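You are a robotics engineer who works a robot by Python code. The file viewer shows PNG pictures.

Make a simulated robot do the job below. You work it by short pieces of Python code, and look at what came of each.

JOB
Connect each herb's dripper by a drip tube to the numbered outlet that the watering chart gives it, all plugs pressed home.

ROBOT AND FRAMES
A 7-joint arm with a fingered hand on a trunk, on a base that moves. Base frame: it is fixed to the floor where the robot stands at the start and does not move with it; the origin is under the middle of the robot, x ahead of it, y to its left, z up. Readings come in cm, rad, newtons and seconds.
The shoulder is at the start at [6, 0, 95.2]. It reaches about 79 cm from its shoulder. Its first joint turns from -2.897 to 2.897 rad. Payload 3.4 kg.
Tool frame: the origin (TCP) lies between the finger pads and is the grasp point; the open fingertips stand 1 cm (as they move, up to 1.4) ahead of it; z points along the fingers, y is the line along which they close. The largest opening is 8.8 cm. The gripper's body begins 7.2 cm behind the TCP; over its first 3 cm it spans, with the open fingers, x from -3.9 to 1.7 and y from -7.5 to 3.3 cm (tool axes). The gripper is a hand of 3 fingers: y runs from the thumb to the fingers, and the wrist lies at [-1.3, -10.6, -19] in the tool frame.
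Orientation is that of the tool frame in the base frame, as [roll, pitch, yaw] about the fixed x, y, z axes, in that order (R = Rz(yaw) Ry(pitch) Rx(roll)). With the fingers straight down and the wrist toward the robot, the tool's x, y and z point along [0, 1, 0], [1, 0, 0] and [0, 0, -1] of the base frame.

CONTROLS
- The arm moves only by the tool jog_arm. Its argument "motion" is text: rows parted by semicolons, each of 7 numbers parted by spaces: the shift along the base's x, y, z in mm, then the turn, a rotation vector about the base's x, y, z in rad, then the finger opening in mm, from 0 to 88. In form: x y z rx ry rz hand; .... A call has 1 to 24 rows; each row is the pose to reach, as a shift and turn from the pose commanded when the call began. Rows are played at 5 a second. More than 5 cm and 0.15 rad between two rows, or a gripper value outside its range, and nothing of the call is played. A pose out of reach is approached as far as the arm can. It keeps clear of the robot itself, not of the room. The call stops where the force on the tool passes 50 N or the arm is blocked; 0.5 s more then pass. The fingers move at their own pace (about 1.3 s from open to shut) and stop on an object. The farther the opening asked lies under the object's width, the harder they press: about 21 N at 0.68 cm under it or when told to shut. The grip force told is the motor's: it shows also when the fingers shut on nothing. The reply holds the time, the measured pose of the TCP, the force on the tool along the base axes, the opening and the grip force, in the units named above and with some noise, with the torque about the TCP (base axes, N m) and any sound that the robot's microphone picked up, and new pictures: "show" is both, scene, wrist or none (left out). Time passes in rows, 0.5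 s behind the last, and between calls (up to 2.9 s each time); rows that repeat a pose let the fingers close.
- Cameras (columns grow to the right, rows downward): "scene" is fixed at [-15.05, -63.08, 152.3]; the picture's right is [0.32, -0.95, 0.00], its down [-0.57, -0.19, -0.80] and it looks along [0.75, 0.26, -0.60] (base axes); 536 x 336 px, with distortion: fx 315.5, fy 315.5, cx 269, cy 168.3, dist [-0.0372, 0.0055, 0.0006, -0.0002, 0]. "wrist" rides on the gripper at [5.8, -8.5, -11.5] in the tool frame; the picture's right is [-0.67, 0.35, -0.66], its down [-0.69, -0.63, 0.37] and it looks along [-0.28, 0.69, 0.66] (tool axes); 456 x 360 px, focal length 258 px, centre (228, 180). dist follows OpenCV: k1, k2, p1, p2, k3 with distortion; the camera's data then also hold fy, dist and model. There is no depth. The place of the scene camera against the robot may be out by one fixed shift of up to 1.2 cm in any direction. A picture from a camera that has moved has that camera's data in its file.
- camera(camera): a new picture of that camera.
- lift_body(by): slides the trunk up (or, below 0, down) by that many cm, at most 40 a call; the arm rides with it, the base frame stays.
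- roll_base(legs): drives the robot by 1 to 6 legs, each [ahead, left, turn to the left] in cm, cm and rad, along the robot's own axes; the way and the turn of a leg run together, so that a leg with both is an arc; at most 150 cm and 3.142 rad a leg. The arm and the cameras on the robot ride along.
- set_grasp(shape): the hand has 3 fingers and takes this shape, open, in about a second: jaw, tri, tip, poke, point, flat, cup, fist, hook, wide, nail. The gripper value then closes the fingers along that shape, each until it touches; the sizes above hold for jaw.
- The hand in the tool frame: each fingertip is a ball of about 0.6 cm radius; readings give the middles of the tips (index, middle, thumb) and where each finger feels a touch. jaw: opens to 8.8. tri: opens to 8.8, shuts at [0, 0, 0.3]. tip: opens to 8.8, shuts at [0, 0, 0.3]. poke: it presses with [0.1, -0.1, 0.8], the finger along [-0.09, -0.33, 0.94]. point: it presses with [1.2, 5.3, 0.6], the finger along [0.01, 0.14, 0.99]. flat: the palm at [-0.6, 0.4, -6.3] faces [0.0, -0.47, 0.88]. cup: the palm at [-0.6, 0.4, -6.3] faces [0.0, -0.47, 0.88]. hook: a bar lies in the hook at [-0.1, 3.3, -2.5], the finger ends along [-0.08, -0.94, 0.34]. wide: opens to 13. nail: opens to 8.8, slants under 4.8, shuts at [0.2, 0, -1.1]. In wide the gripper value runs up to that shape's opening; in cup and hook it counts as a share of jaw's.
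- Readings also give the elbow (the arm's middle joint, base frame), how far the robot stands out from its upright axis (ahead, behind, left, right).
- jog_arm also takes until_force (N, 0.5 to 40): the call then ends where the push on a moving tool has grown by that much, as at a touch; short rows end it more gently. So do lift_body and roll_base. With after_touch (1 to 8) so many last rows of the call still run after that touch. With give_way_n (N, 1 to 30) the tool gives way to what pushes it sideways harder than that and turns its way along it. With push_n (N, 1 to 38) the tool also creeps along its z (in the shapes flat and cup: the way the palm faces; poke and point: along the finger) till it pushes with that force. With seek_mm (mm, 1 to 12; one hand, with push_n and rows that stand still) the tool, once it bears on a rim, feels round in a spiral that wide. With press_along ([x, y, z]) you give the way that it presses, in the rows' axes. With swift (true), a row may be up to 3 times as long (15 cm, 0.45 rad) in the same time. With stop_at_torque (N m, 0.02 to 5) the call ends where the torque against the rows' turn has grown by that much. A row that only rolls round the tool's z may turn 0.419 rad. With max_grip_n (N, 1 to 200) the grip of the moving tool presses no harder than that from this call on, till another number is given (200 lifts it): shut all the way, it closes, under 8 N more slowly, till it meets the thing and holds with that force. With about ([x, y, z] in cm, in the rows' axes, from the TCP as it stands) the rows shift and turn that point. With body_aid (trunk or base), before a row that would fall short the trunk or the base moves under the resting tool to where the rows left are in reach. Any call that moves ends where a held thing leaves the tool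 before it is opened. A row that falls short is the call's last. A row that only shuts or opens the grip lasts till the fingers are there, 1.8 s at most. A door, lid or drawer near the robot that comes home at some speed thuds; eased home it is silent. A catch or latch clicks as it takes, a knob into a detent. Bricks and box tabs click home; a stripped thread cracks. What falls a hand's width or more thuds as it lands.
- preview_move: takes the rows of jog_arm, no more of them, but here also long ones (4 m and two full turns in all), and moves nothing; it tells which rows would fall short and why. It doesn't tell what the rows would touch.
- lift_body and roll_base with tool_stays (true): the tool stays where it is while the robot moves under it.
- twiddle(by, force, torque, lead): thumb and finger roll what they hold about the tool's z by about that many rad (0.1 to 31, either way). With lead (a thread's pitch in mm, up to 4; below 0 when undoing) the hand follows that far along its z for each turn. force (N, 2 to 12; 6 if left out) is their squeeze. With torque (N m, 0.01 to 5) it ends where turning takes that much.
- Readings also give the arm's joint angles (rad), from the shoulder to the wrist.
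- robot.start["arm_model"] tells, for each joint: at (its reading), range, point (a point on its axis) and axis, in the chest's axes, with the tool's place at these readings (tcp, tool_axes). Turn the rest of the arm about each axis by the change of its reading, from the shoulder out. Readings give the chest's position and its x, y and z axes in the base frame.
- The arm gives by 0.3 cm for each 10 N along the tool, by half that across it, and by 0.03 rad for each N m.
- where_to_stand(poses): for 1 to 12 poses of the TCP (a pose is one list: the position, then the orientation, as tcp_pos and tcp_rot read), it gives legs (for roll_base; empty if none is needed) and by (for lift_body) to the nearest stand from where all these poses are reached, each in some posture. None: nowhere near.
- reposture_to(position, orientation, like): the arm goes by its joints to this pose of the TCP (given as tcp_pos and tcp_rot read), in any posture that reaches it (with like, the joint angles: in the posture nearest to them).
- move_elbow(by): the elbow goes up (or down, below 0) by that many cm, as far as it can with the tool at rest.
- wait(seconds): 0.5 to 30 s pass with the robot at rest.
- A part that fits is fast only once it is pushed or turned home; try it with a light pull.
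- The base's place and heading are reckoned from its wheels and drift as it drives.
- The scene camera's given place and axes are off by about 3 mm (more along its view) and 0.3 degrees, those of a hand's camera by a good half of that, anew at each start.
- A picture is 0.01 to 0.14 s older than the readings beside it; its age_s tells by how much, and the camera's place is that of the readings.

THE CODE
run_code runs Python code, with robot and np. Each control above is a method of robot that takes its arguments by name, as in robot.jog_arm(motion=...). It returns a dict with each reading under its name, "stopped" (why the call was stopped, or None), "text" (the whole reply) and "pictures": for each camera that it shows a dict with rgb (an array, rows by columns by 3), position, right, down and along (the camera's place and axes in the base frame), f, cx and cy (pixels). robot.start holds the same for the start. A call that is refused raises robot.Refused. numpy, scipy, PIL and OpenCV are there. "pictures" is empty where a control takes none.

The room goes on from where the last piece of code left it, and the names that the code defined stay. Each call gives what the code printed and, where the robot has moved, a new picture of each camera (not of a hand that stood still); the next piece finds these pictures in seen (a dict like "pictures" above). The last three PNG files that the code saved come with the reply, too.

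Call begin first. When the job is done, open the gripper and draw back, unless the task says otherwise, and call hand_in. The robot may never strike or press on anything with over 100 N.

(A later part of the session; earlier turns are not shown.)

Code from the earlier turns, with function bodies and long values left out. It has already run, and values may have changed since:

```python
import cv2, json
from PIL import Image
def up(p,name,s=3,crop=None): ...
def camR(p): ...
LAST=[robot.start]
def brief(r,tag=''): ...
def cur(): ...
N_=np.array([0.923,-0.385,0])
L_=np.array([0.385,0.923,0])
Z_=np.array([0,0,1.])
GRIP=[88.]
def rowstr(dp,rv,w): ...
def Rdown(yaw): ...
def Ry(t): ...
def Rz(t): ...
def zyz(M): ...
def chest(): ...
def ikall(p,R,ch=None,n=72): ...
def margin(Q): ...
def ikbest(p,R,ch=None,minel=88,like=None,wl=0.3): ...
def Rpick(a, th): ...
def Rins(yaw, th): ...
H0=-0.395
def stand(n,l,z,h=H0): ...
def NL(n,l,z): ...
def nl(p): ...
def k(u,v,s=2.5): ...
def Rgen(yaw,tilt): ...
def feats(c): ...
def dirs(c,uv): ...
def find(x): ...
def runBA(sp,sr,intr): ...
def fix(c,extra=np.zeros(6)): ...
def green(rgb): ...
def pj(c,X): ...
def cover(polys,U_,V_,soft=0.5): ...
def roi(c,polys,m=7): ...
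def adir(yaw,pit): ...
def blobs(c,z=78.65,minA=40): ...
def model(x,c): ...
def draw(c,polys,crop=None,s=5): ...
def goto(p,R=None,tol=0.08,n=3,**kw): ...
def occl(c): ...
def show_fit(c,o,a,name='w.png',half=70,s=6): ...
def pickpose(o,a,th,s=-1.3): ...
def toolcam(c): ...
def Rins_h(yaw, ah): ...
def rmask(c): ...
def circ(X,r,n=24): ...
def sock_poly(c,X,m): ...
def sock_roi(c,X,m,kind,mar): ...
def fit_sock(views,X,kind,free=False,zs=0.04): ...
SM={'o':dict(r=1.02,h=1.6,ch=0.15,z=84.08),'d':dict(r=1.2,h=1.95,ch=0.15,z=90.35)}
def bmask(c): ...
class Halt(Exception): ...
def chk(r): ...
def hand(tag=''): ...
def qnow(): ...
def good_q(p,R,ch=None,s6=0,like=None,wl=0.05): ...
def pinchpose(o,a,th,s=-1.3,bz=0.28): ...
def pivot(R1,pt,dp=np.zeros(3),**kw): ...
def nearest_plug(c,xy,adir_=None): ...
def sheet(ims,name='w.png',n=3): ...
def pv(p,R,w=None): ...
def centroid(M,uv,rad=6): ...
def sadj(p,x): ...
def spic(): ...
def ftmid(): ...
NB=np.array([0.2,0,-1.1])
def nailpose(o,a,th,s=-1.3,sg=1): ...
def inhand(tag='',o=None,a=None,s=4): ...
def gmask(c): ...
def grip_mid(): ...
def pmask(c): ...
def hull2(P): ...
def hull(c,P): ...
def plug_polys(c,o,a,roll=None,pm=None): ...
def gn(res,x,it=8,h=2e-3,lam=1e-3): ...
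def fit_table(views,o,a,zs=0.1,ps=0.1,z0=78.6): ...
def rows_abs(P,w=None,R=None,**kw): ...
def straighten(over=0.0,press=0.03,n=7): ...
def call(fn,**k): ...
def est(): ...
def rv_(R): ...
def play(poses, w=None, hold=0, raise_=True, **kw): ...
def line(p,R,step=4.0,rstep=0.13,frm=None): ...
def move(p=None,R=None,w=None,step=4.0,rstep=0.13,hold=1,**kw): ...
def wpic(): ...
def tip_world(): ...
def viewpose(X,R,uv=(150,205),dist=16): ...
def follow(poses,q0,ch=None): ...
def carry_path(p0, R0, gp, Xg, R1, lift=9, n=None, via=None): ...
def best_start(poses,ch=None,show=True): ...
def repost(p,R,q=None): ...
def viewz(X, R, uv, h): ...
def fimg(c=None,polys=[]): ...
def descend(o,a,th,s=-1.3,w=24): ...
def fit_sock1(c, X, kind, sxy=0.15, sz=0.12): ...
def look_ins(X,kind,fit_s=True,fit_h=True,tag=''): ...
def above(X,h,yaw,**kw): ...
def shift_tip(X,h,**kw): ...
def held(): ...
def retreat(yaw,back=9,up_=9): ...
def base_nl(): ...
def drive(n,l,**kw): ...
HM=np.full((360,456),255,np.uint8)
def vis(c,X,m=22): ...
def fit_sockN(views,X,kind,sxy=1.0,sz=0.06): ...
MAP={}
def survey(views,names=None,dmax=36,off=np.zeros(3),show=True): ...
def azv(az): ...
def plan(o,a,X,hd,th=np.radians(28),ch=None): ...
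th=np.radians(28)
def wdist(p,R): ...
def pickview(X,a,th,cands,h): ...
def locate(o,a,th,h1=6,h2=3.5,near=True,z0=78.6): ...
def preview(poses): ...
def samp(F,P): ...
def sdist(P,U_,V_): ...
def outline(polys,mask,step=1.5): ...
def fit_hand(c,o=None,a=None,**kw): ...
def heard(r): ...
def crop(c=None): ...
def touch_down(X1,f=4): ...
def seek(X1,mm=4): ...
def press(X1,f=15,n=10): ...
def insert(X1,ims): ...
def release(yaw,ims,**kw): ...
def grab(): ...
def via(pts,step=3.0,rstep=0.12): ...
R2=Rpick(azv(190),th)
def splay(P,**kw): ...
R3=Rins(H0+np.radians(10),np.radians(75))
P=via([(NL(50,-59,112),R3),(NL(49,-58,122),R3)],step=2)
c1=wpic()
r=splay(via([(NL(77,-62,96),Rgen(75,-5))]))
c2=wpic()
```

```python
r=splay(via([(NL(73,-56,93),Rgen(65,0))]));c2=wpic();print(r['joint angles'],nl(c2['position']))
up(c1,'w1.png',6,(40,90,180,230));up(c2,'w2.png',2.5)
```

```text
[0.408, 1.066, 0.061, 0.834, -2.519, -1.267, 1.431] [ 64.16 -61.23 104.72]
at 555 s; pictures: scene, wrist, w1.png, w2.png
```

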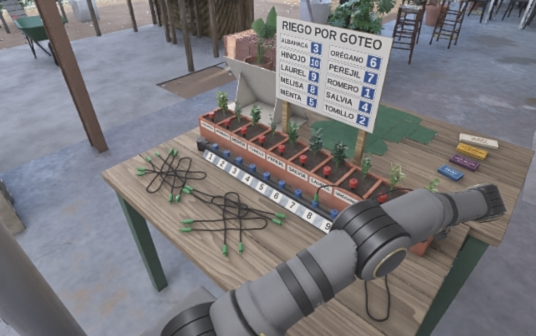

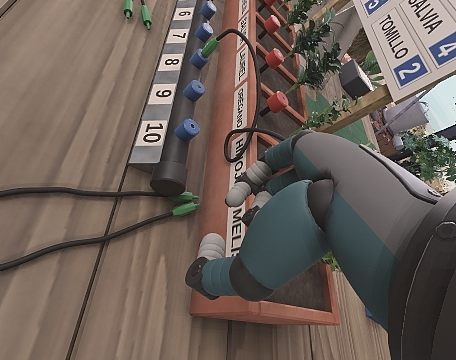

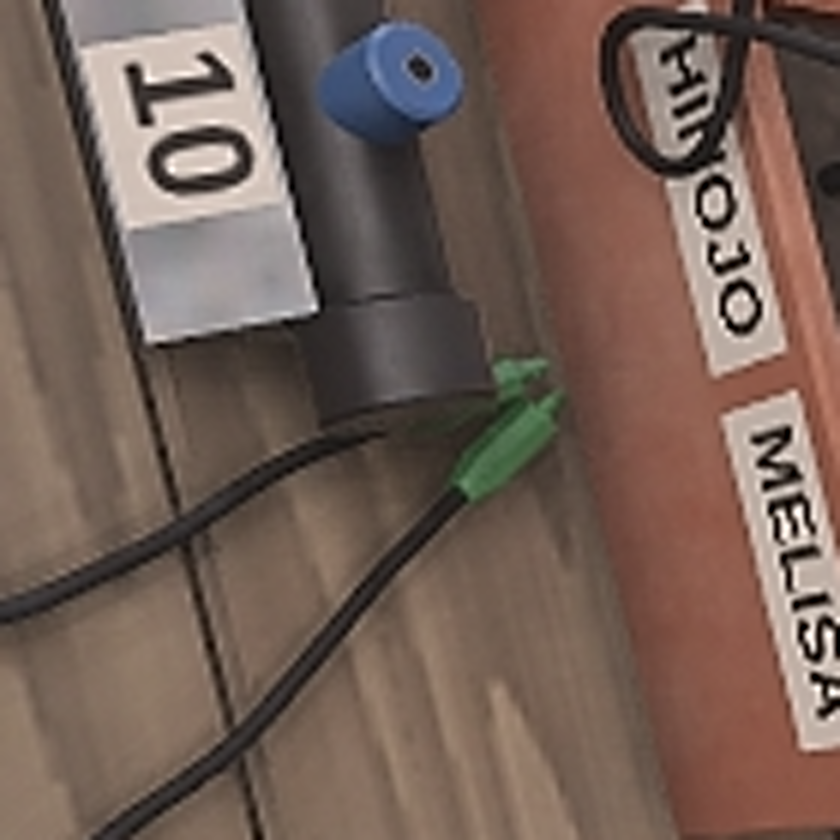

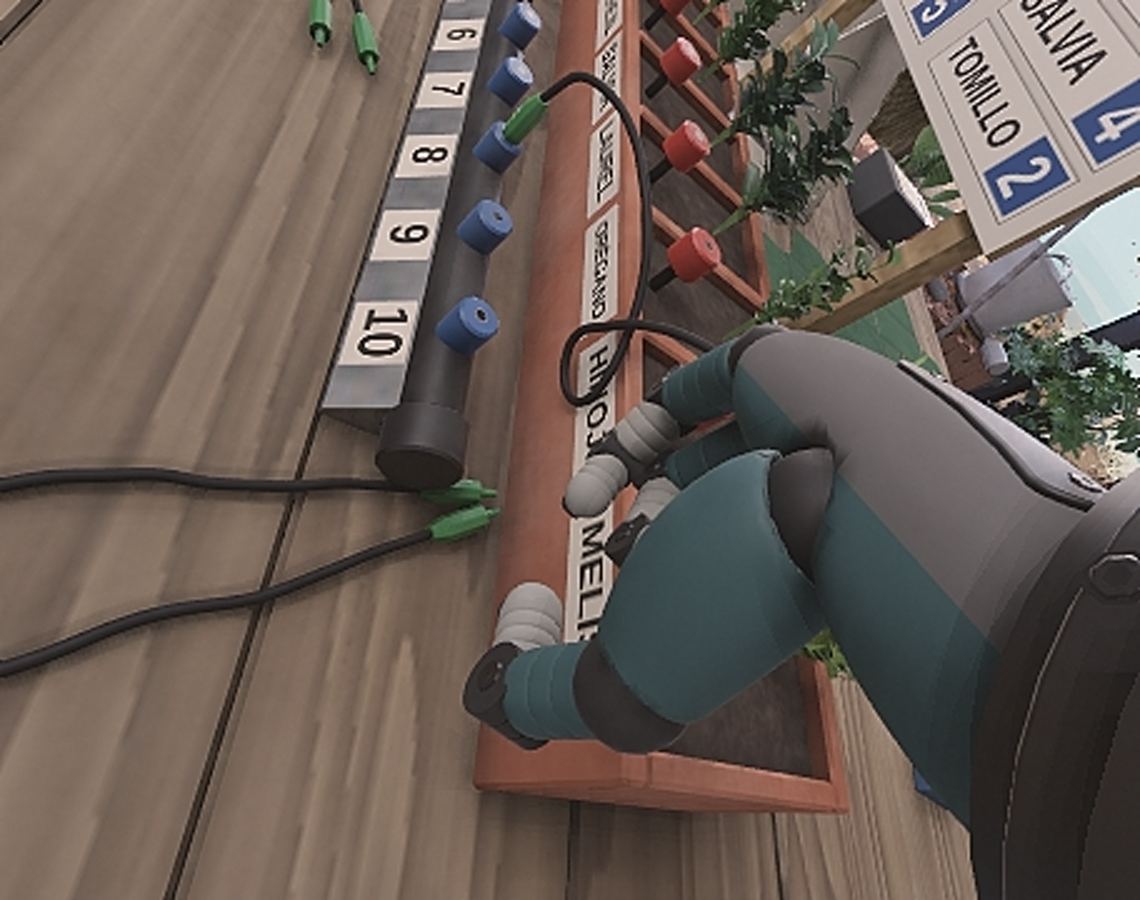

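```python
def orthoNL(cs,n0,n1,l0,l1,z=78.3,s=14,name='o.png',grid=5,off=np.zeros(3)):
    ns=np.arange(n1,n0,-1/s);ls=np.arange(l1,l0,-1/s);Lg,Ng=np.meshgrid(ls,ns)
    P=Ng[...,None]*N_+Lg[...,None]*L_+z*Z_;acc=np.zeros(Ng.shape+(3,),np.uint8);bw=np.zeros(Ng.shape)
    for c in cs:
        q=(P-c['position'])@camR(c).T;zz=np.maximum(q[...,2],1e-3);x=q[...,0]/zz;y=q[...,1]/zz
        if 'dist' in c:
            d=c['dist'];r2=x*x+y*y;kk=1+d[0]*r2+d[1]*r2*r2;x,y=x*kk+2*d[2]*x*y+d[3]*(r2+2*x*x),y*kk+d[2]*(r2+2*y*y)+2*d[3]*x*y
        u=(x*c['f']+c['cx']).astype(np.float32);v=(y*c['f']+c['cy']).astype(np.float32)
        Hh,Ww=c['rgb'].shape[:2];ok=(q[...,2]>1)&(u>0)&(u<Ww-1)&(v>0)&(v<Hh-1)
        if 'dist' not in c: ok&=cv2.remap(HM,u,v,cv2.INTER_NEAREST)>0
        dd=P-c['position'];dist=np.linalg.norm(dd,axis=-1);w=ok*(-dd[...,2]/dist)**2/dist
        im=cv2.remap(c['rgb'],u,v,cv2.INTER_CUBIC);m=w>bw;acc[m]=im[m];bw=np.maximum(bw,w)
    for gn_ in np.arange(np.ceil(n0/grid)*grid,n1,grid):
        r_=int((n1-gn_)*s);cv2.putText(acc,'%g'%gn_,(2,r_+4),0,.45,(255,255,0),1)
        for gl in np.arange(np.ceil(l0/grid)*grid,l1,grid): cv2.drawMarker(acc,(int((l1-gl)*s),r_),(255,255,0),cv2.MARKER_CROSS,4,1)
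    for gl in np.arange(np.ceil(l0/grid)*grid,l1,grid): cv2.putText(acc,'%g'%gl,(int((l1-gl)*s)-12,14),0,.45,(255,255,0),1)
    if name: Image.fromarray(acc).save(name)
    return acc
r=splay(via([(NL(62,-62,98),Rgen(35,-10))]));c3=wpic();print(r['joint angles'])
orthoNL([c1,c2,c3],34,86,-75,-25,s=18);
```

```text
[0.55, 0.349, -0.007, 1.854, -2.264, -0.703, 1.299]
at 556 s; pictures: scene, wrist, o.png
```

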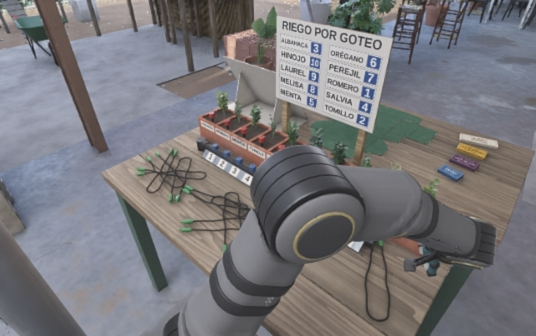

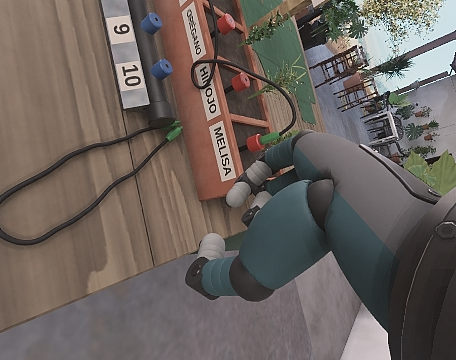

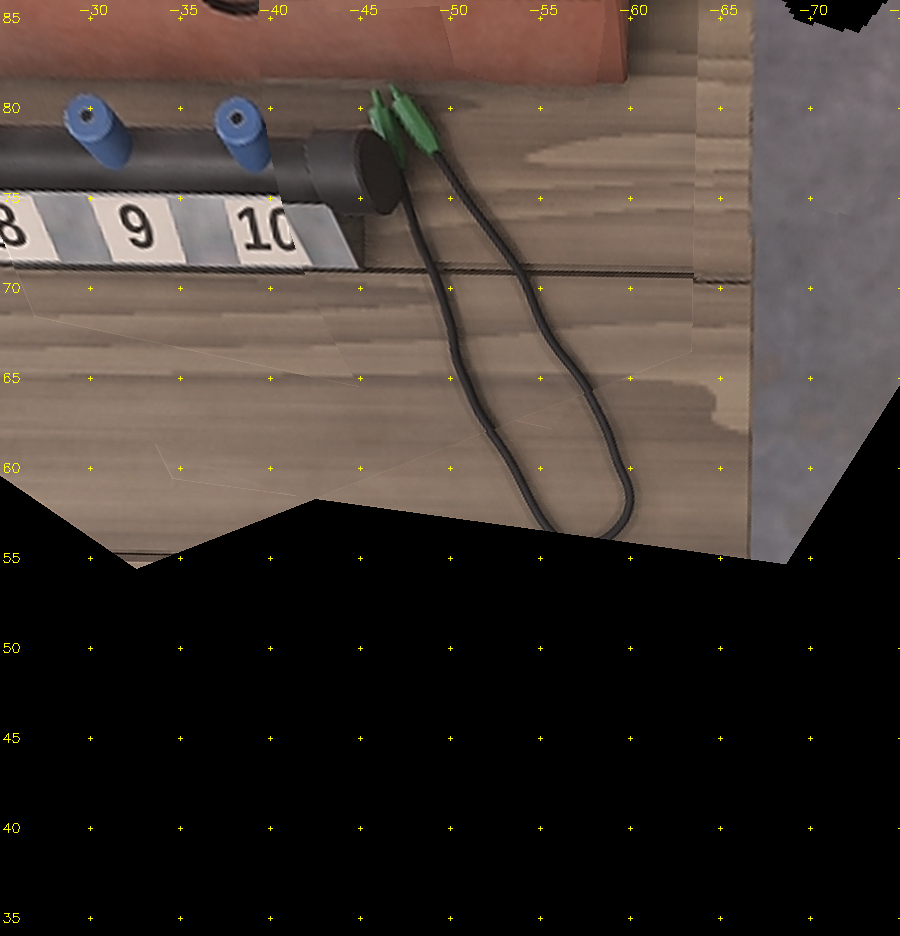

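```python
R=Rgen(12,0);b=NL(56.0,-57.6,78.7);p=b-R@NB
splay(via([(p+[0,0,6],R)]),w=28);c=wpic()
im=draw(c,[circ(b-[0,0,.45],0.4)@np.eye(3)[:, :] if False else pj(c,circ(b-[0,0,.45],0.4))],None,2)
move(p+[0,0,0.6],R,step=2);r=move(p-[0,0,0.3],R,step=0.1,until_force=2,raise_=False,hold=0);hand('down')
ims=[fimg()]
r=move(w=0,hold=7,max_grip_n=5,push_n=2,press_along=[0,0,-1]);hand('shut');ims.append(fimg())
sheet(ims);Image.fromarray(im).save('w2.png')
```

```text
down z 77.69 w 2.76 g 0.0 tips [[0.12, 2.0, -0.95], [-0.71, -0.37, -4.0], [0.09, -2.18, -1.26]] touch [[0.33, 1.74, -0.41], None, None] mF None
shut z 77.69 w 0.01 g 5.1 tips [[0.31, 0.29, -1.0], [-0.78, -0.24, -4.72], [0.23, -1.0, -1.08]] touch [[0.6, 0.26, -0.43], None, [-0.08, -0.59, -0.48]] mF [0.24, -0.31, 2.29]
at 565 s; pictures: scene, wrist, w.png, w2.png
```

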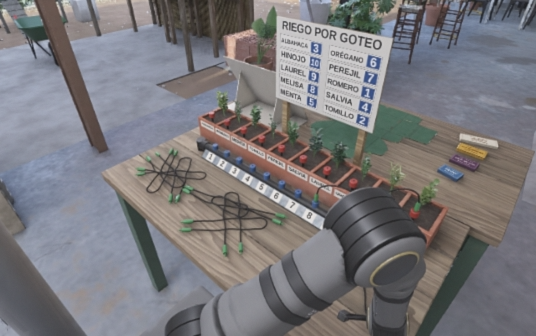

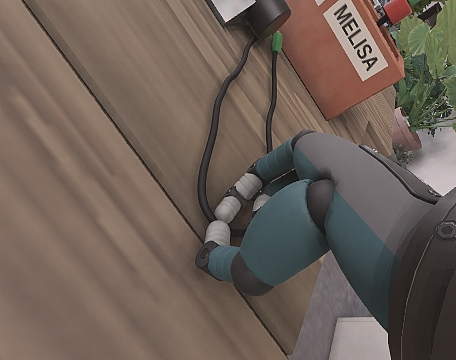

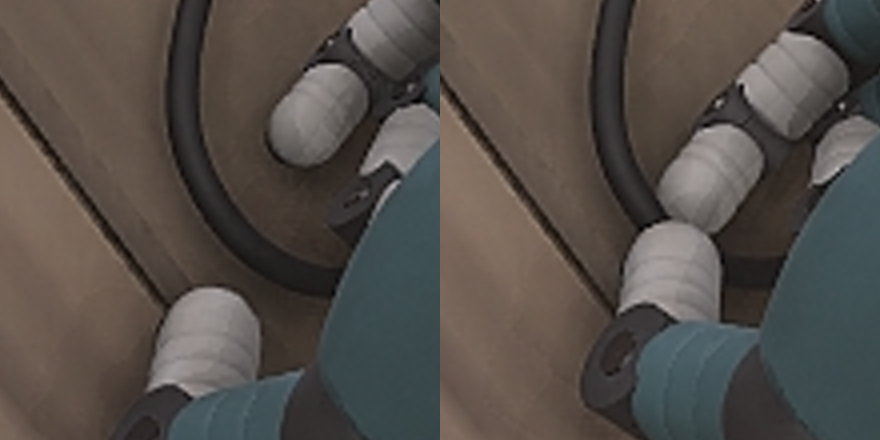

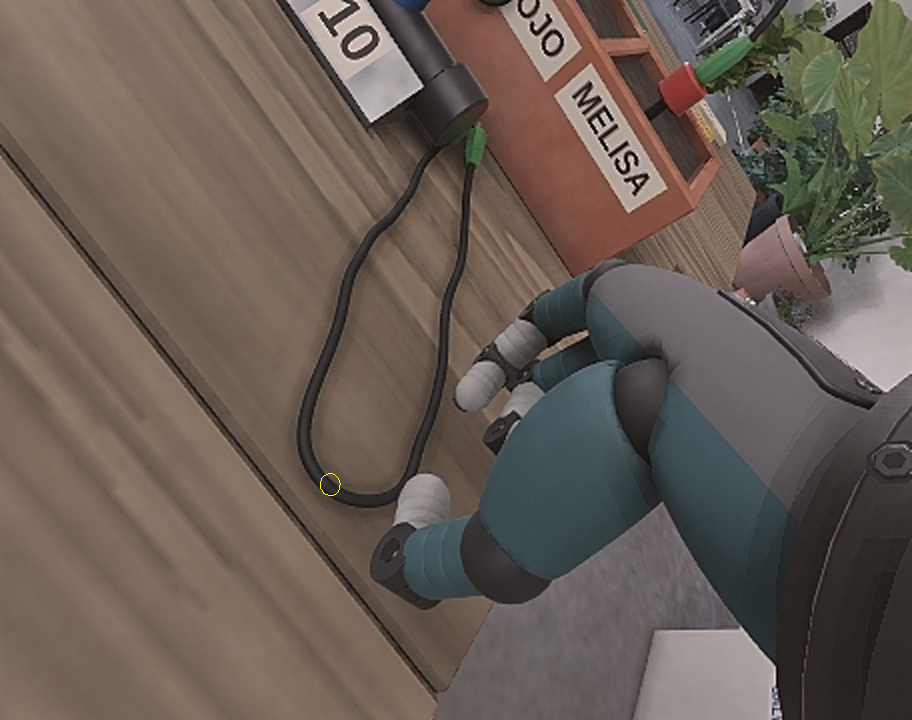

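```python
z=est()[0][2]+0.05
P=via([(NL(43.5,-61,z),Rgen(40,0))],step=1.0)
r=splay(P,raise_=False);hand();brief(r)
r=move(w=24,hold=3);r=move(est()[0]+[0,0,5]);r=splay(via([(NL(62,-56,96),Rgen(35,-10))]));c3=wpic()
orthoNL([c3],34,86,-75,-25,s=18);
for b in blobs(c3): print(nl(b['c']),nl(b['a']),b['A'])
```

```text
z 78.16 w 5.13 g 5.1 tips [[-0.29, 4.55, -0.33], [-0.67, -0.32, -4.33], [0.06, -2.07, -1.16]] touch [[-0.09, 4.9, 0.25], None, None] mF None
 t=568 tcp [16.78, -73.28, 78.16] rot [3.114, 0.001, 1.863] F [6.7, -1.3, 14.1] w 5.13 g 5.1
at 579 s; pictures: scene, wrist, o.png
```

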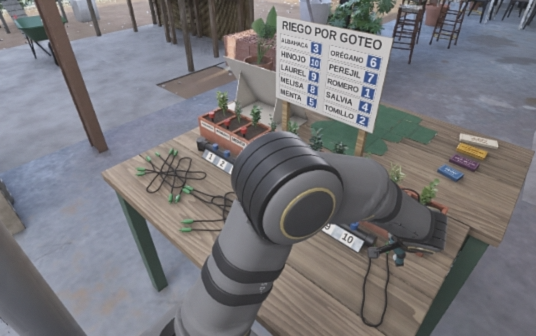

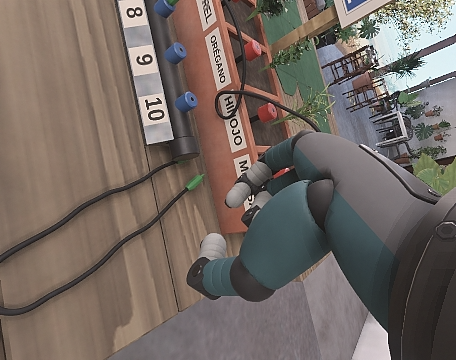

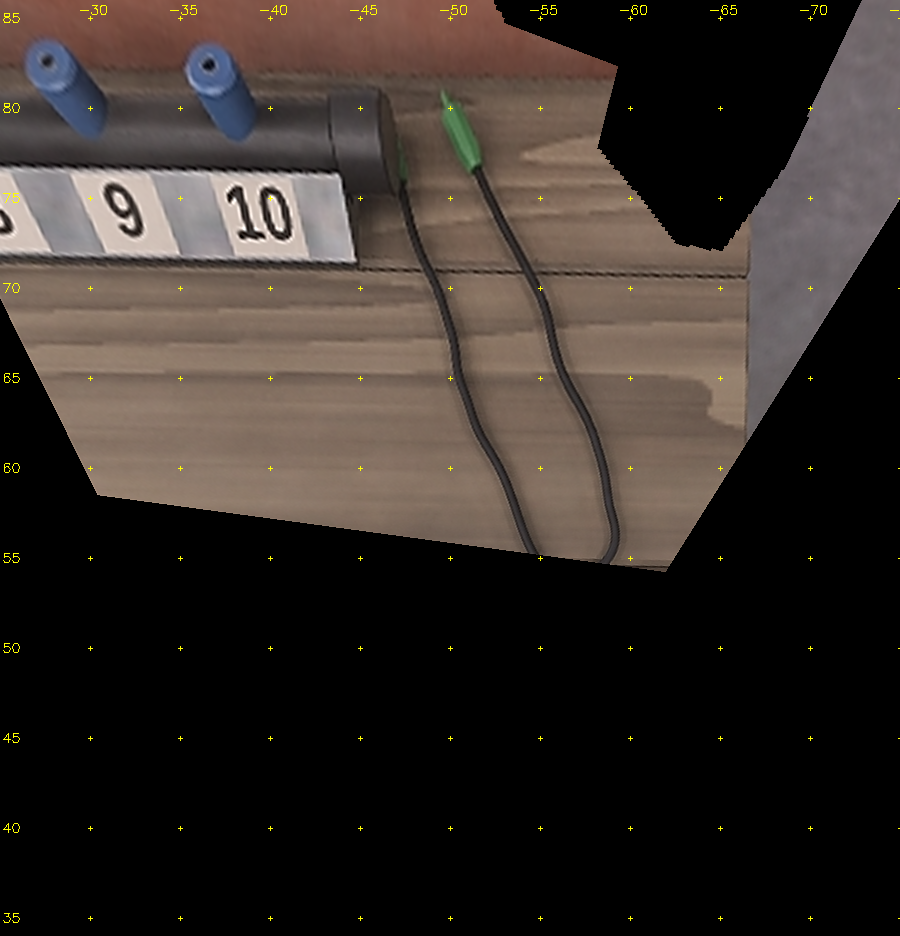

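```python
r=splay(via([(NL(70,-55,92),Rins(H0+np.radians(20),np.radians(40))),(NL(74,-52.5,83.5),Rins(H0+np.radians(25),np.radians(35)))]));c4=wpic();print(nl(c4['position']))
up(c4,'w1.png',2);u=pj(c4,NL(77,-47,79))[0].astype(int);print(u)
up(c4,'w2.png',8,(max(0,u[0]-55),max(0,u[1]-55),u[0]+55,u[1]+55))
```

```text
[ 65.81 -65.94  85.34]
[179 207]
at 583 s; pictures: scene, wrist, w1.png, w2.png
```

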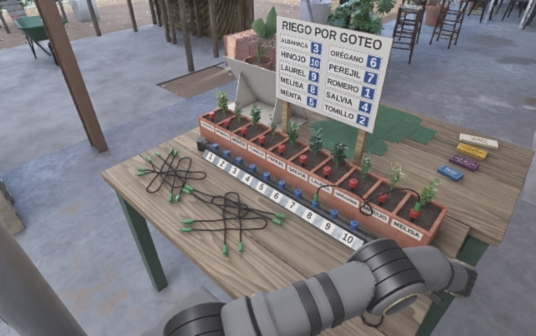

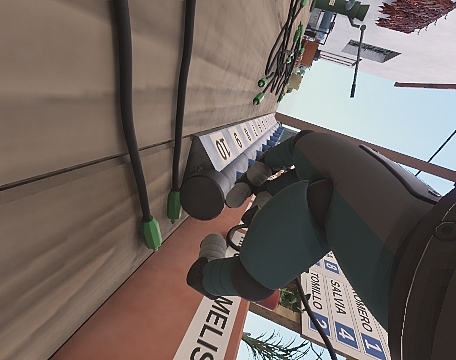

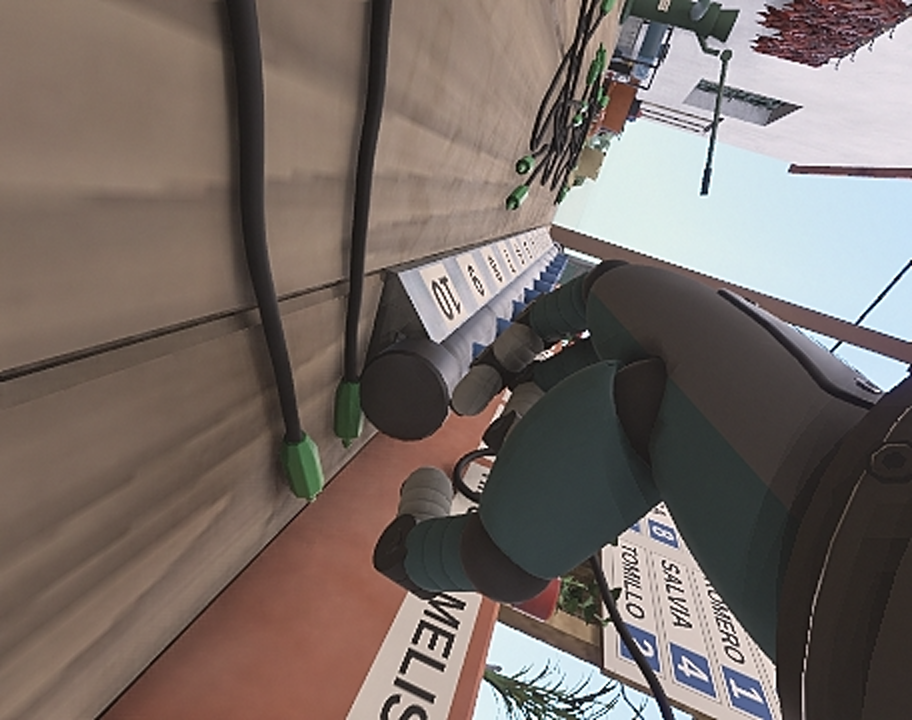

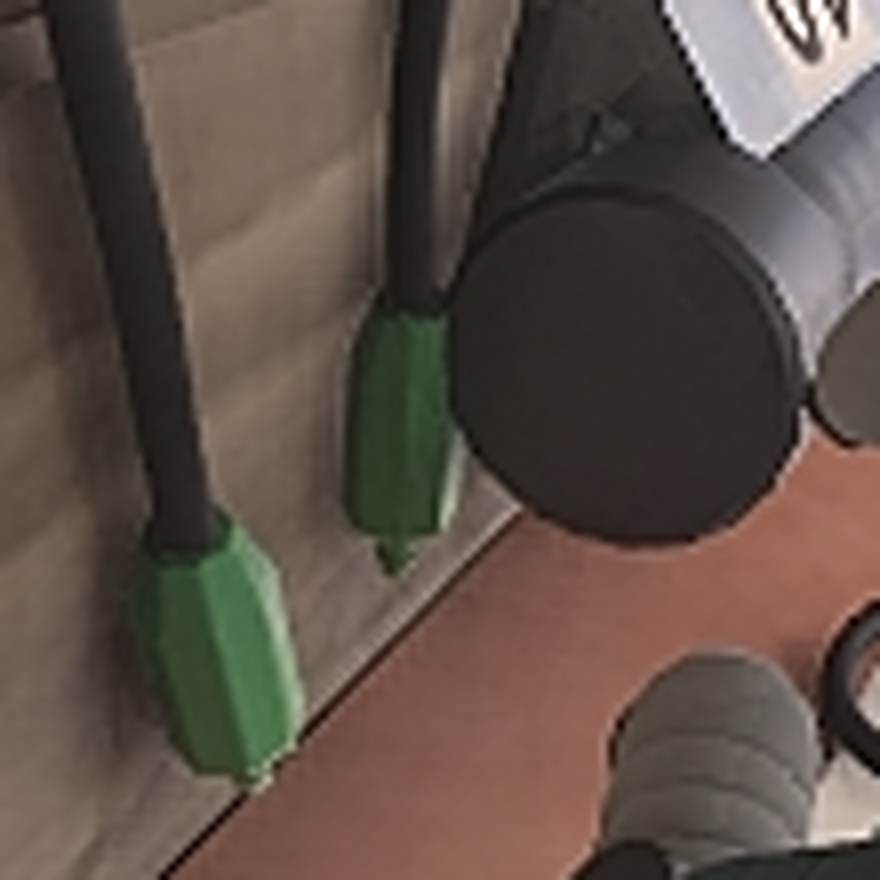

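```python
r=splay(via([(NL(69,-55,92),Rins(H0+np.radians(20),np.radians(40))),(NL(66,-52,92),Rgen(40,0))]))
r=call('set_grasp',shape='poke');print(r['fingertips'],r['width']);GRIP[0]=r['width']*10
R=Rgen(40,0);PK=np.array([0.1,-0.1,0.8])
r=splay(via([(NL(70.3,-47.3,82)-R@PK,R)]));hand();c=wpic()
Image.fromarray(draw(c,[pj(c,circ(NL(70.3,-47.3,78),0.6))],None,2.5 if 0 else 3)).save('w.png')
```

```text
[[0.13, 0.55, 0.37], [-0.86, -0.25, -3.55], [0.9, 0.08, -3.18]] 0.0
 z 82.89 w 0.0 g 0.1 tips [[0.14, -0.04, 0.18], [-0.77, -0.27, -3.95], [0.52, -0.23, -3.51]] touch None mF None
at 590 s; pictures: scene, wrist, w.png
```

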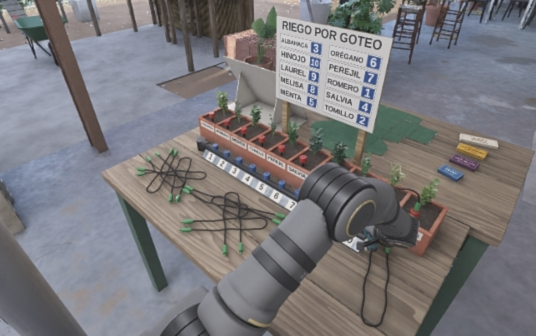

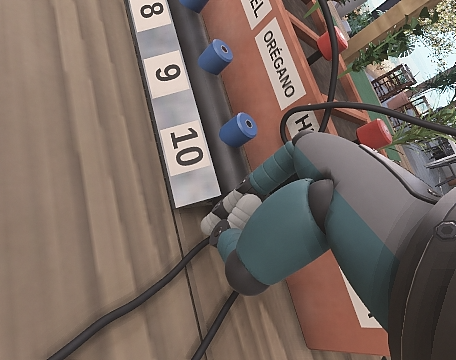

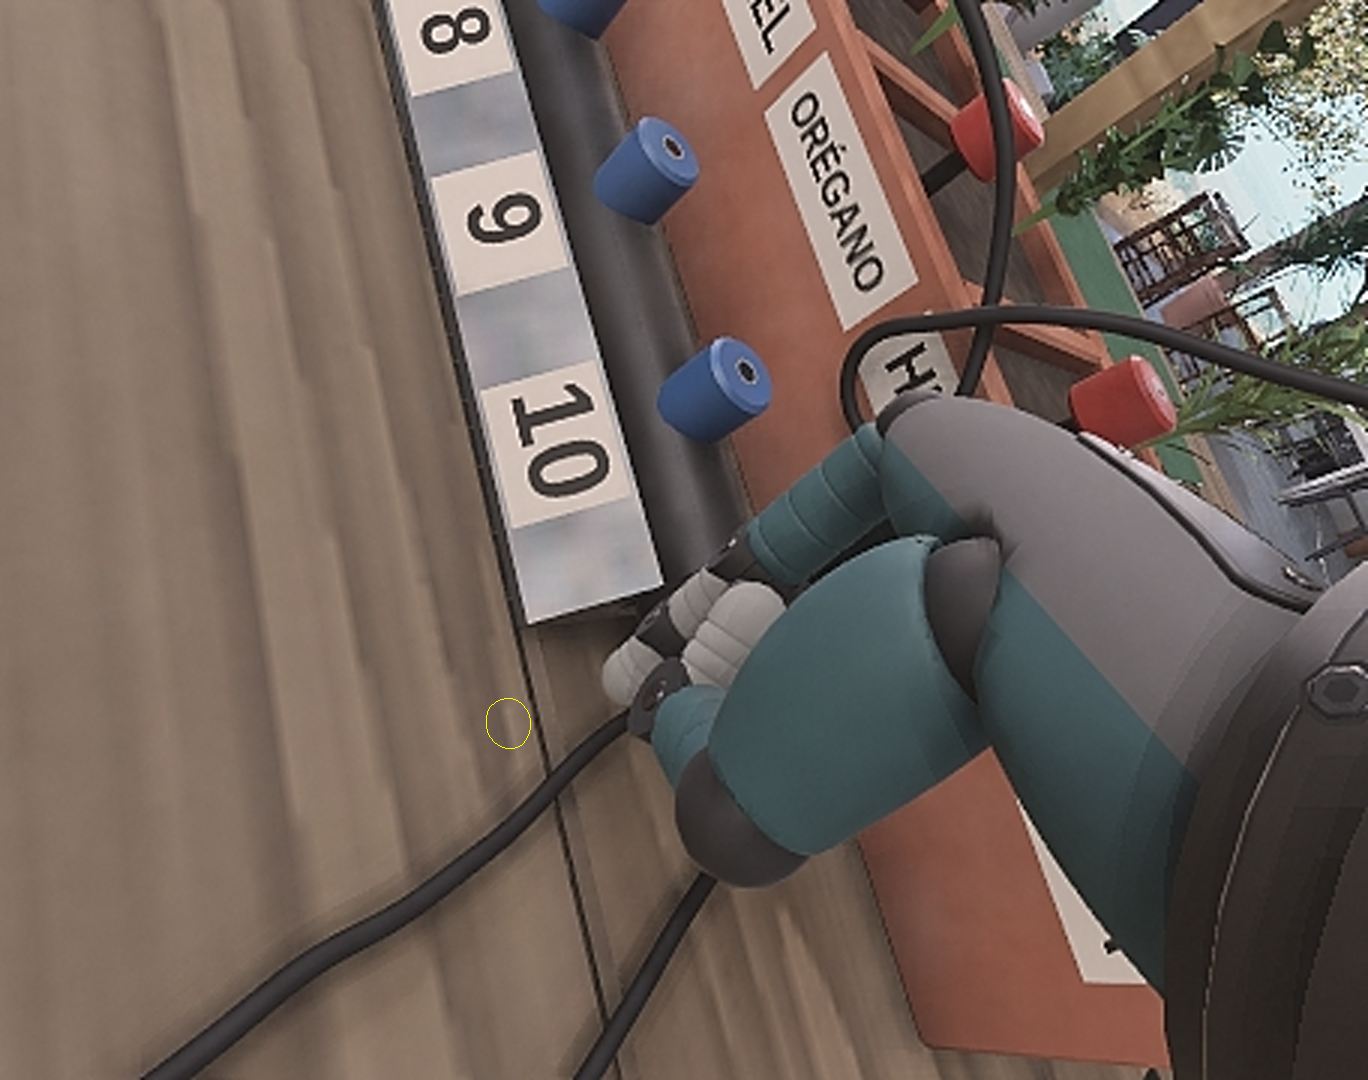

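```python
p=NL(71.3,-47.0,79)-R@PK
move(p,R,step=1.5,until_force=4)
r=move(p-[0,0,1.5],R,step=0.1,until_force=2,raise_=False,hold=0);hand('down');zt=cur()[0][2]
p=est()[0]+[0,0,0.15];move(p,R)
r=move(p+NL(1.5,-3.5,0),R,step=0.6,until_force=6,raise_=False);hand('a')
r=move(p+NL(2,-9,0),R,step=0.8,until_force=6,raise_=False);hand('b')
r=move(est()[0]+[0,0,5]);r=splay(via([(NL(66,-58,94),Rgen(45,-10))]));c3=wpic()
orthoNL([c3],44,86,-70,-35,s=20);
for b in blobs(c3): print(nl(b['c']),nl(b['a']),b['A'])
```

```text
Traceback (most recent call last):
  File "code89", line 3, in <module>
    move(p,R,step=1.5,until_force=4)
    ~~~~^^^^^^^^^^^^^^^^^^^^^^^^^^^^
  File "code57", line 37, in move
    return play(line(p,R,step,rstep),w,hold,**kw)
  File "code57", line 29, in play
    if r['stopped'] and raise_: raise Halt(r['stopped'])
                                ^^^^^^^^^^^^^^^^^^^^^^^^
Halt: stopped in row 3: the force on the tool changed by as much as was asked; the commanded pose now lies on the row's line, as far along as the tool got
at 592 s; pictures: scene, wrist
```

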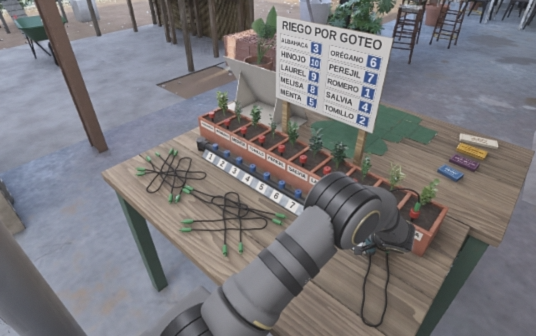

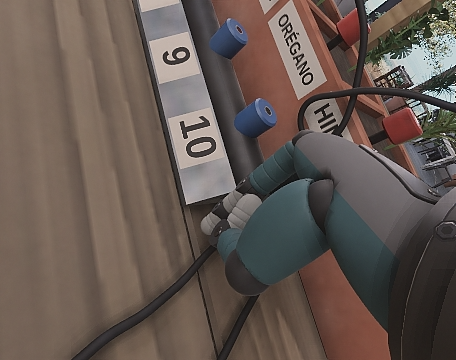

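```python
r=LAST[0];hand();brief(r);print(r['moment']);p,R=cur()
for t in r.get('touch') or []:
    if t: print(nl(p+R@np.array(t)))
```

```text
z 80.60 w 0.0 g 0.0 tips [[0.14, -0.04, 0.18], [-0.68, -0.35, -4.04], [0.52, -0.23, -3.51]] touch [None, [-1.34, 3.04, -2.0], None] mF None
 t=592 tcp [47.59, -70.8, 80.6] rot [3.139, 0.004, 1.878] F [-0.8, -0.3, 1.2] w 0.0 g 0.0 STOP:stopped in row 3: the force on the tool changed by as much as was asked; the commanded pose now lies on the row's line, as far along as the tool got
[-0.02, -0.07, -0.01]
[ 74.36 -46.08  82.61]
at 592 s; pictures: none, as the robot has not moved
```

```python
R=Rgen(40,0);move(est()[0]+[0,0,1.2],R)
p=NL(69.2,-47.4,79.2)-R@PK
move(p+[0,0,2],R);move(p,R,step=0.7,until_force=4)
r=move(p-[0,0,1.7],R,step=0.1,until_force=2,raise_=False,hold=0);hand('down');zt=cur()[0][2]
p=est()[0]+[0,0,0.15];move(p,R)
r=move(p+NL(0,-3,0),R,step=0.6,until_force=6,raise_=False);hand('a')
r=move(p+NL(3.5,-7,0),R,step=0.8,until_force=6,raise_=False);hand('b')
r=move(p+NL(4.5,-11,0),R,step=0.8,until_force=6,raise_=False);hand('c')
r=move(est()[0]+[0,0,5]);r=splay(via([(NL(66,-58,94),Rgen(45,-10))]));c3=wpic()
orthoNL([c3],44,86,-70,-35,s=20);
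for b in blobs(c3): print(nl(b['c']),nl(b['a']),b['A'])
```

```text
down z 78.87 w 0.0 g 0.1 tips [[0.17, -0.08, 0.21], [-0.7, -0.28, -3.84], [0.52, -0.23, -3.51]] touch [[0.42, 0.18, 0.9], None, None] mF None
a z 78.96 w 0.0 g 0.0 tips [[0.27, 0.0, 0.41], [-0.7, -0.28, -3.84], [0.52, -0.23, -3.51]] touch None mF None
b z 79.05 w 0.0 g 0.1 tips [[0.27, 0.0, 0.41], [-0.7, -0.28, -3.84], [0.54, -0.28, -3.52]] touch None mF None
c z 79.13 w 0.0 g 0.1 tips [[0.27, 0.0, 0.41], [-0.7, -0.28, -3.84], [0.52, -0.18, -3.49]] touch None mF None
at 609 s; pictures: scene, wrist, o.png
```

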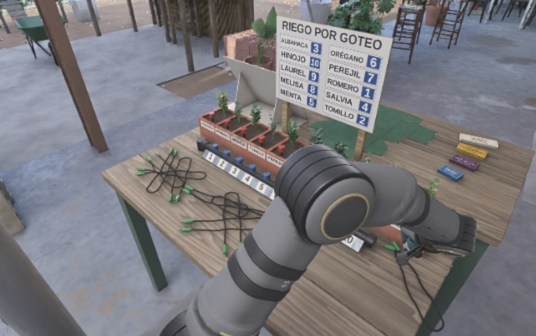

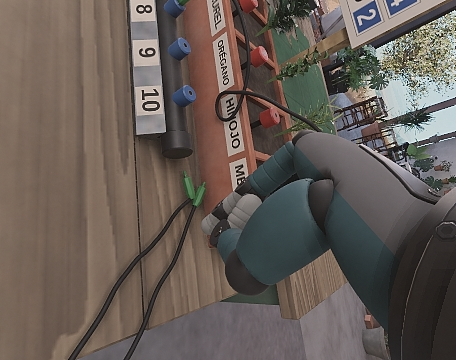

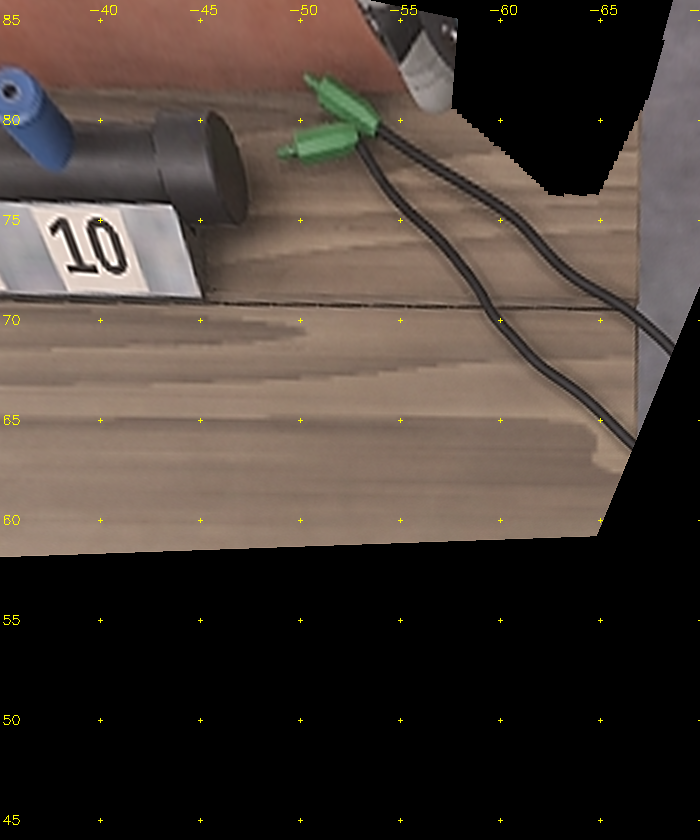

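```python
r=splay(via([(NL(64,-70,90),Rgen(20,0))]));c3=wpic()
orthoNL([c3],50,86,-80,-45,s=20);up(c3,'w.png',2)
```

```text
at 611 s; pictures: scene, wrist, o.png, w.png
```

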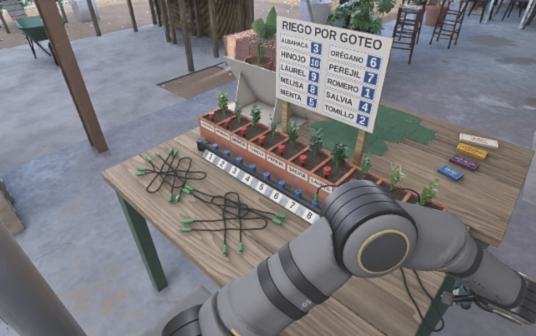

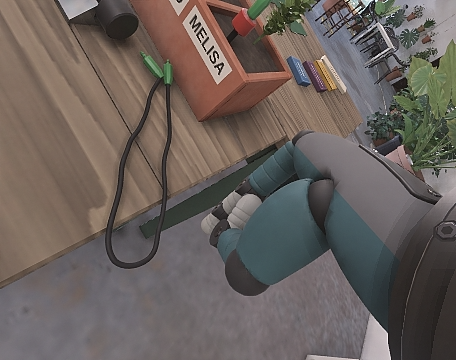

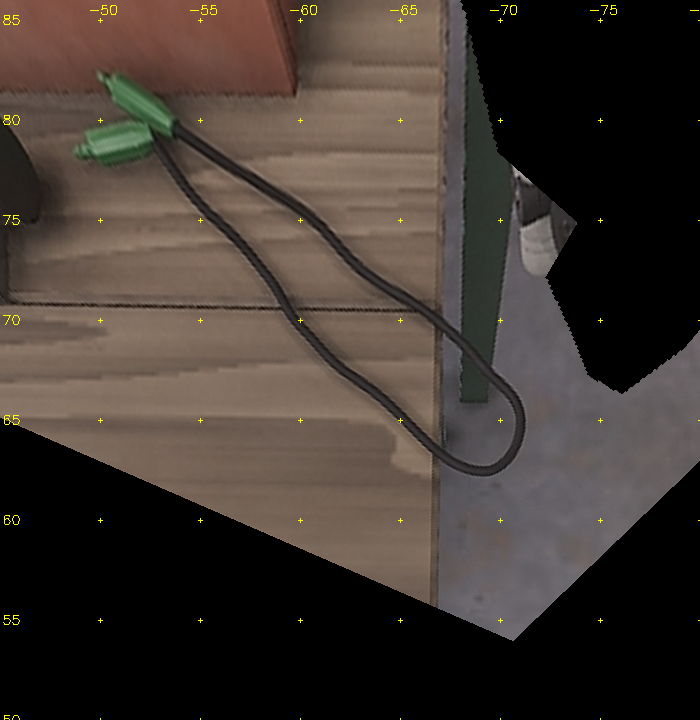

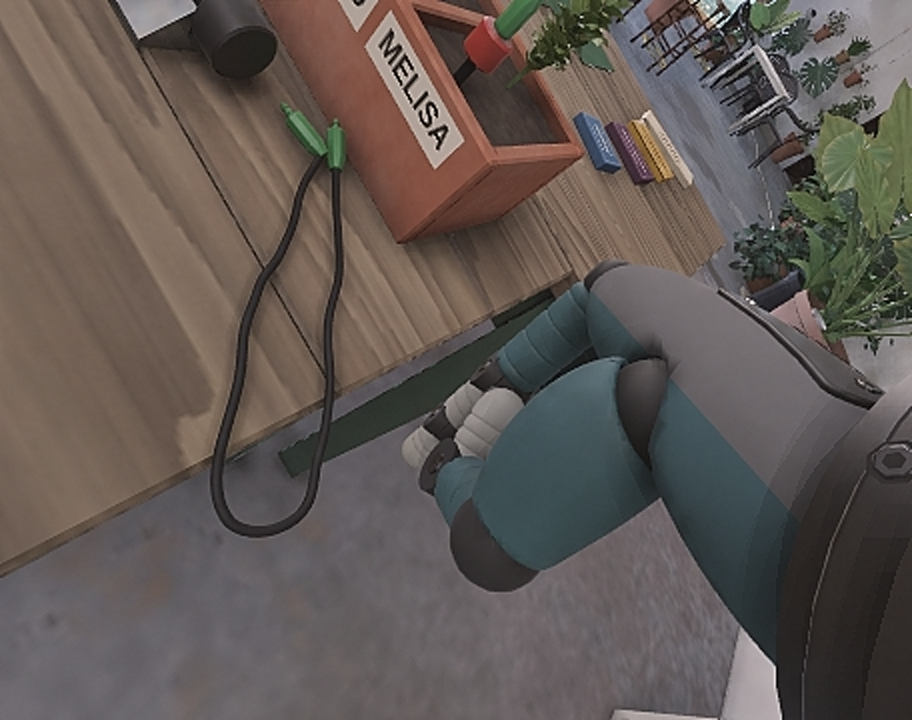

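```python
def fp(n,l,z,yaw): R=Rgen(yaw,0);return (NL(n,l,z)-R@PK,R)
splay(via([fp(67.3,-65.6,82,40),fp(67.3,-65.6,79.2,40)],step=2))
p,R=est();r=move(p-[0,0,1.7],R,step=0.1,until_force=2,raise_=False,hold=0);hand('down')
z=(cur()[0]+R@PK)[2]+0.17
move(*fp(67.3,-65.6,z,40))
P=via([fp(60,-65.2,z,45),fp(52,-62,z,60),fp(46,-56,z,80),fp(44,-47,z,90)],step=1.3);print(len(P),preview(P))
r=play(P,until_force=6,raise_=False);hand();brief(r)
r=move(est()[0]+[0,0,5]);r=splay(via([(NL(62,-58,98),Rgen(40,-10))]));c3=wpic()
orthoNL([c3],40,86,-75,-35,s=18);
for b in blobs(c3): print(nl(b['c']),nl(b['a']),b['A'])
```

```text
down z 78.77 w 0.0 g 0.0 tips [[0.21, 0.01, 0.19], [-0.7, -0.28, -3.84], [0.52, -0.18, -3.49]] touch None mF None
28 every row is in reach
 z 79.03 w 0.0 g 0.0 tips [[0.31, -0.42, 0.0], [-0.7, -0.28, -3.84], [0.52, -0.18, -3.49]] touch None mF None
 t=632 tcp [22.74, -60.25, 79.03] rot [3.141, -0.007, 2.742] F [0.1, -1.5, 0.9] w 0.0 g 0.0 
[ 58.51 -36.32  78.65] [-0.38  0.93  0.  ] 459
[ 61.43 -38.35  78.65] [ 0.7   0.72 -0.  ] 370
at 635 s; pictures: scene, wrist, o.png
```

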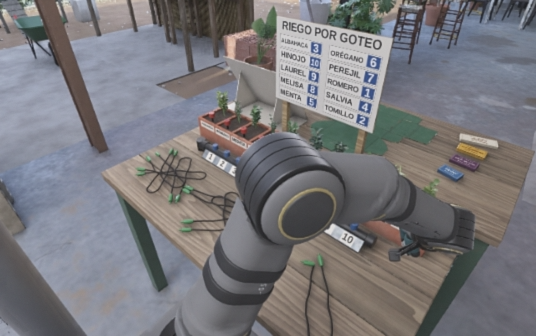

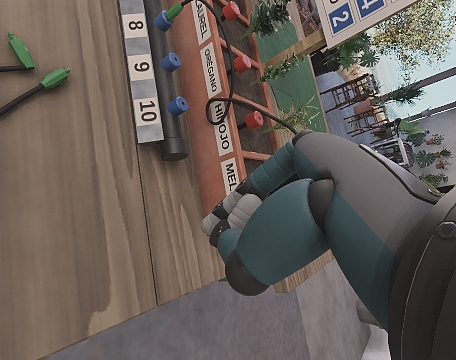

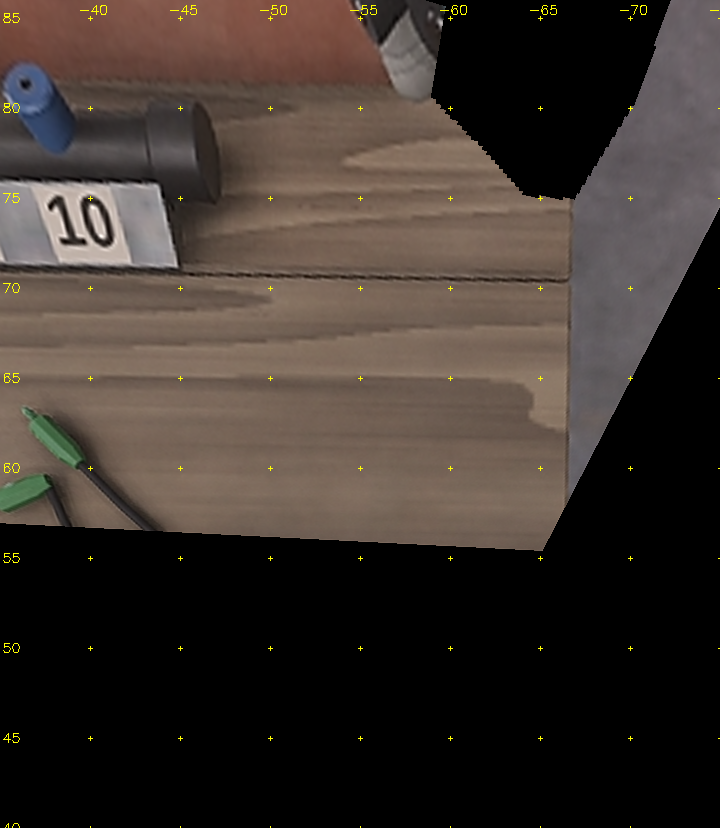

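```python
r=call('set_grasp',shape='nail');GRIP[0]=24
OFF=NL(0.03,0.38,0)
def survey_at(name,h=13,yaws=(10,55),dist=None):
    X=MAP[name]+OFF;vs=[]
    for yw in yaws:
        R=Rgen(yw,-15);splay(via([(viewz(X,R,(150,190),h),R)]),w=24,hold=1);vs.append(wpic())
    S=survey(vs,off=OFF)
    ims=[]
    for c in vs:
        u=pj(c,S[name][0])[0].astype(int);ims.append(draw(c,sock_poly(c,S[name][0],SM[name[0]])+[hull(c,circ(S[name][0],0.3))],(u[0]-55,u[1]-55,u[0]+55,u[1]+55),4))
    return S,ims
S,ims=survey_at('o10',h=13)
X=S['o10'][0];a=azv(112);o=NL(58.5,-36.3,78.6)+1.2*a
print(plan(o,a,X,0),qnow())
splay(via([(nailpose(o,a,th)[0]+[0,0,16],Rpick(a,th))]))
o,a,im2=locate(o,a,th,h1=7,h2=4)
r=descend(o,a,th);sheet(ims+im2+[fimg()]);print(r['joint angles'])
YAW=H0+np.radians(-5)
print(preview(carry_path(*est(),NB,X+4*Z_,Rins(YAW,th))))
```

```text
o8 2 [ 75.55 -26.53  84.1 ] d [-0.1   0.13  0.  ] e 0.061 r 1.07
d8 1 [ 85.12 -33.72  90.35] d [-0.03  0.16 -0.  ] e 0.014 r 1.20
o9 2 [ 75.53 -33.53  84.1 ] d [0.   0.15 0.  ] e 0.053 r 1.07
o10 2 [ 75.42 -40.58  84.1 ] d [ 0.02  0.1  -0.  ] e 0.057 r 1.06
d10 1 [ 84.86 -53.49  90.35] d [0.04 0.16 0.  ] e 0.018 r 1.20
(np.float64(0.4983451774705991), array([ 0.12,  0.75,  0.01,  2.05, -1.41, -0.67,  1.21]), (np.float64(0.51), np.float64(0.32), array([ 0.16,  1.02,  0.03,  1.65, -1.04, -0.93, -0.89]))) [-0.03  0.57 -0.22  1.61 -2.14 -0.68  1.26]
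plug [ 58.26 -35.12  78.3 ] az 112 pitch -0.08 e 0.034
down: tips z 78.68 touch [None, None, [-0.18, -2.06, -0.55]] F [0.6, -0.4, 0.5] True
[0.052, 0.89, -0.052, 1.979, -1.3, -0.717, 1.108]
every row is in reach
at 649 s; pictures: scene, wrist, w.png
```

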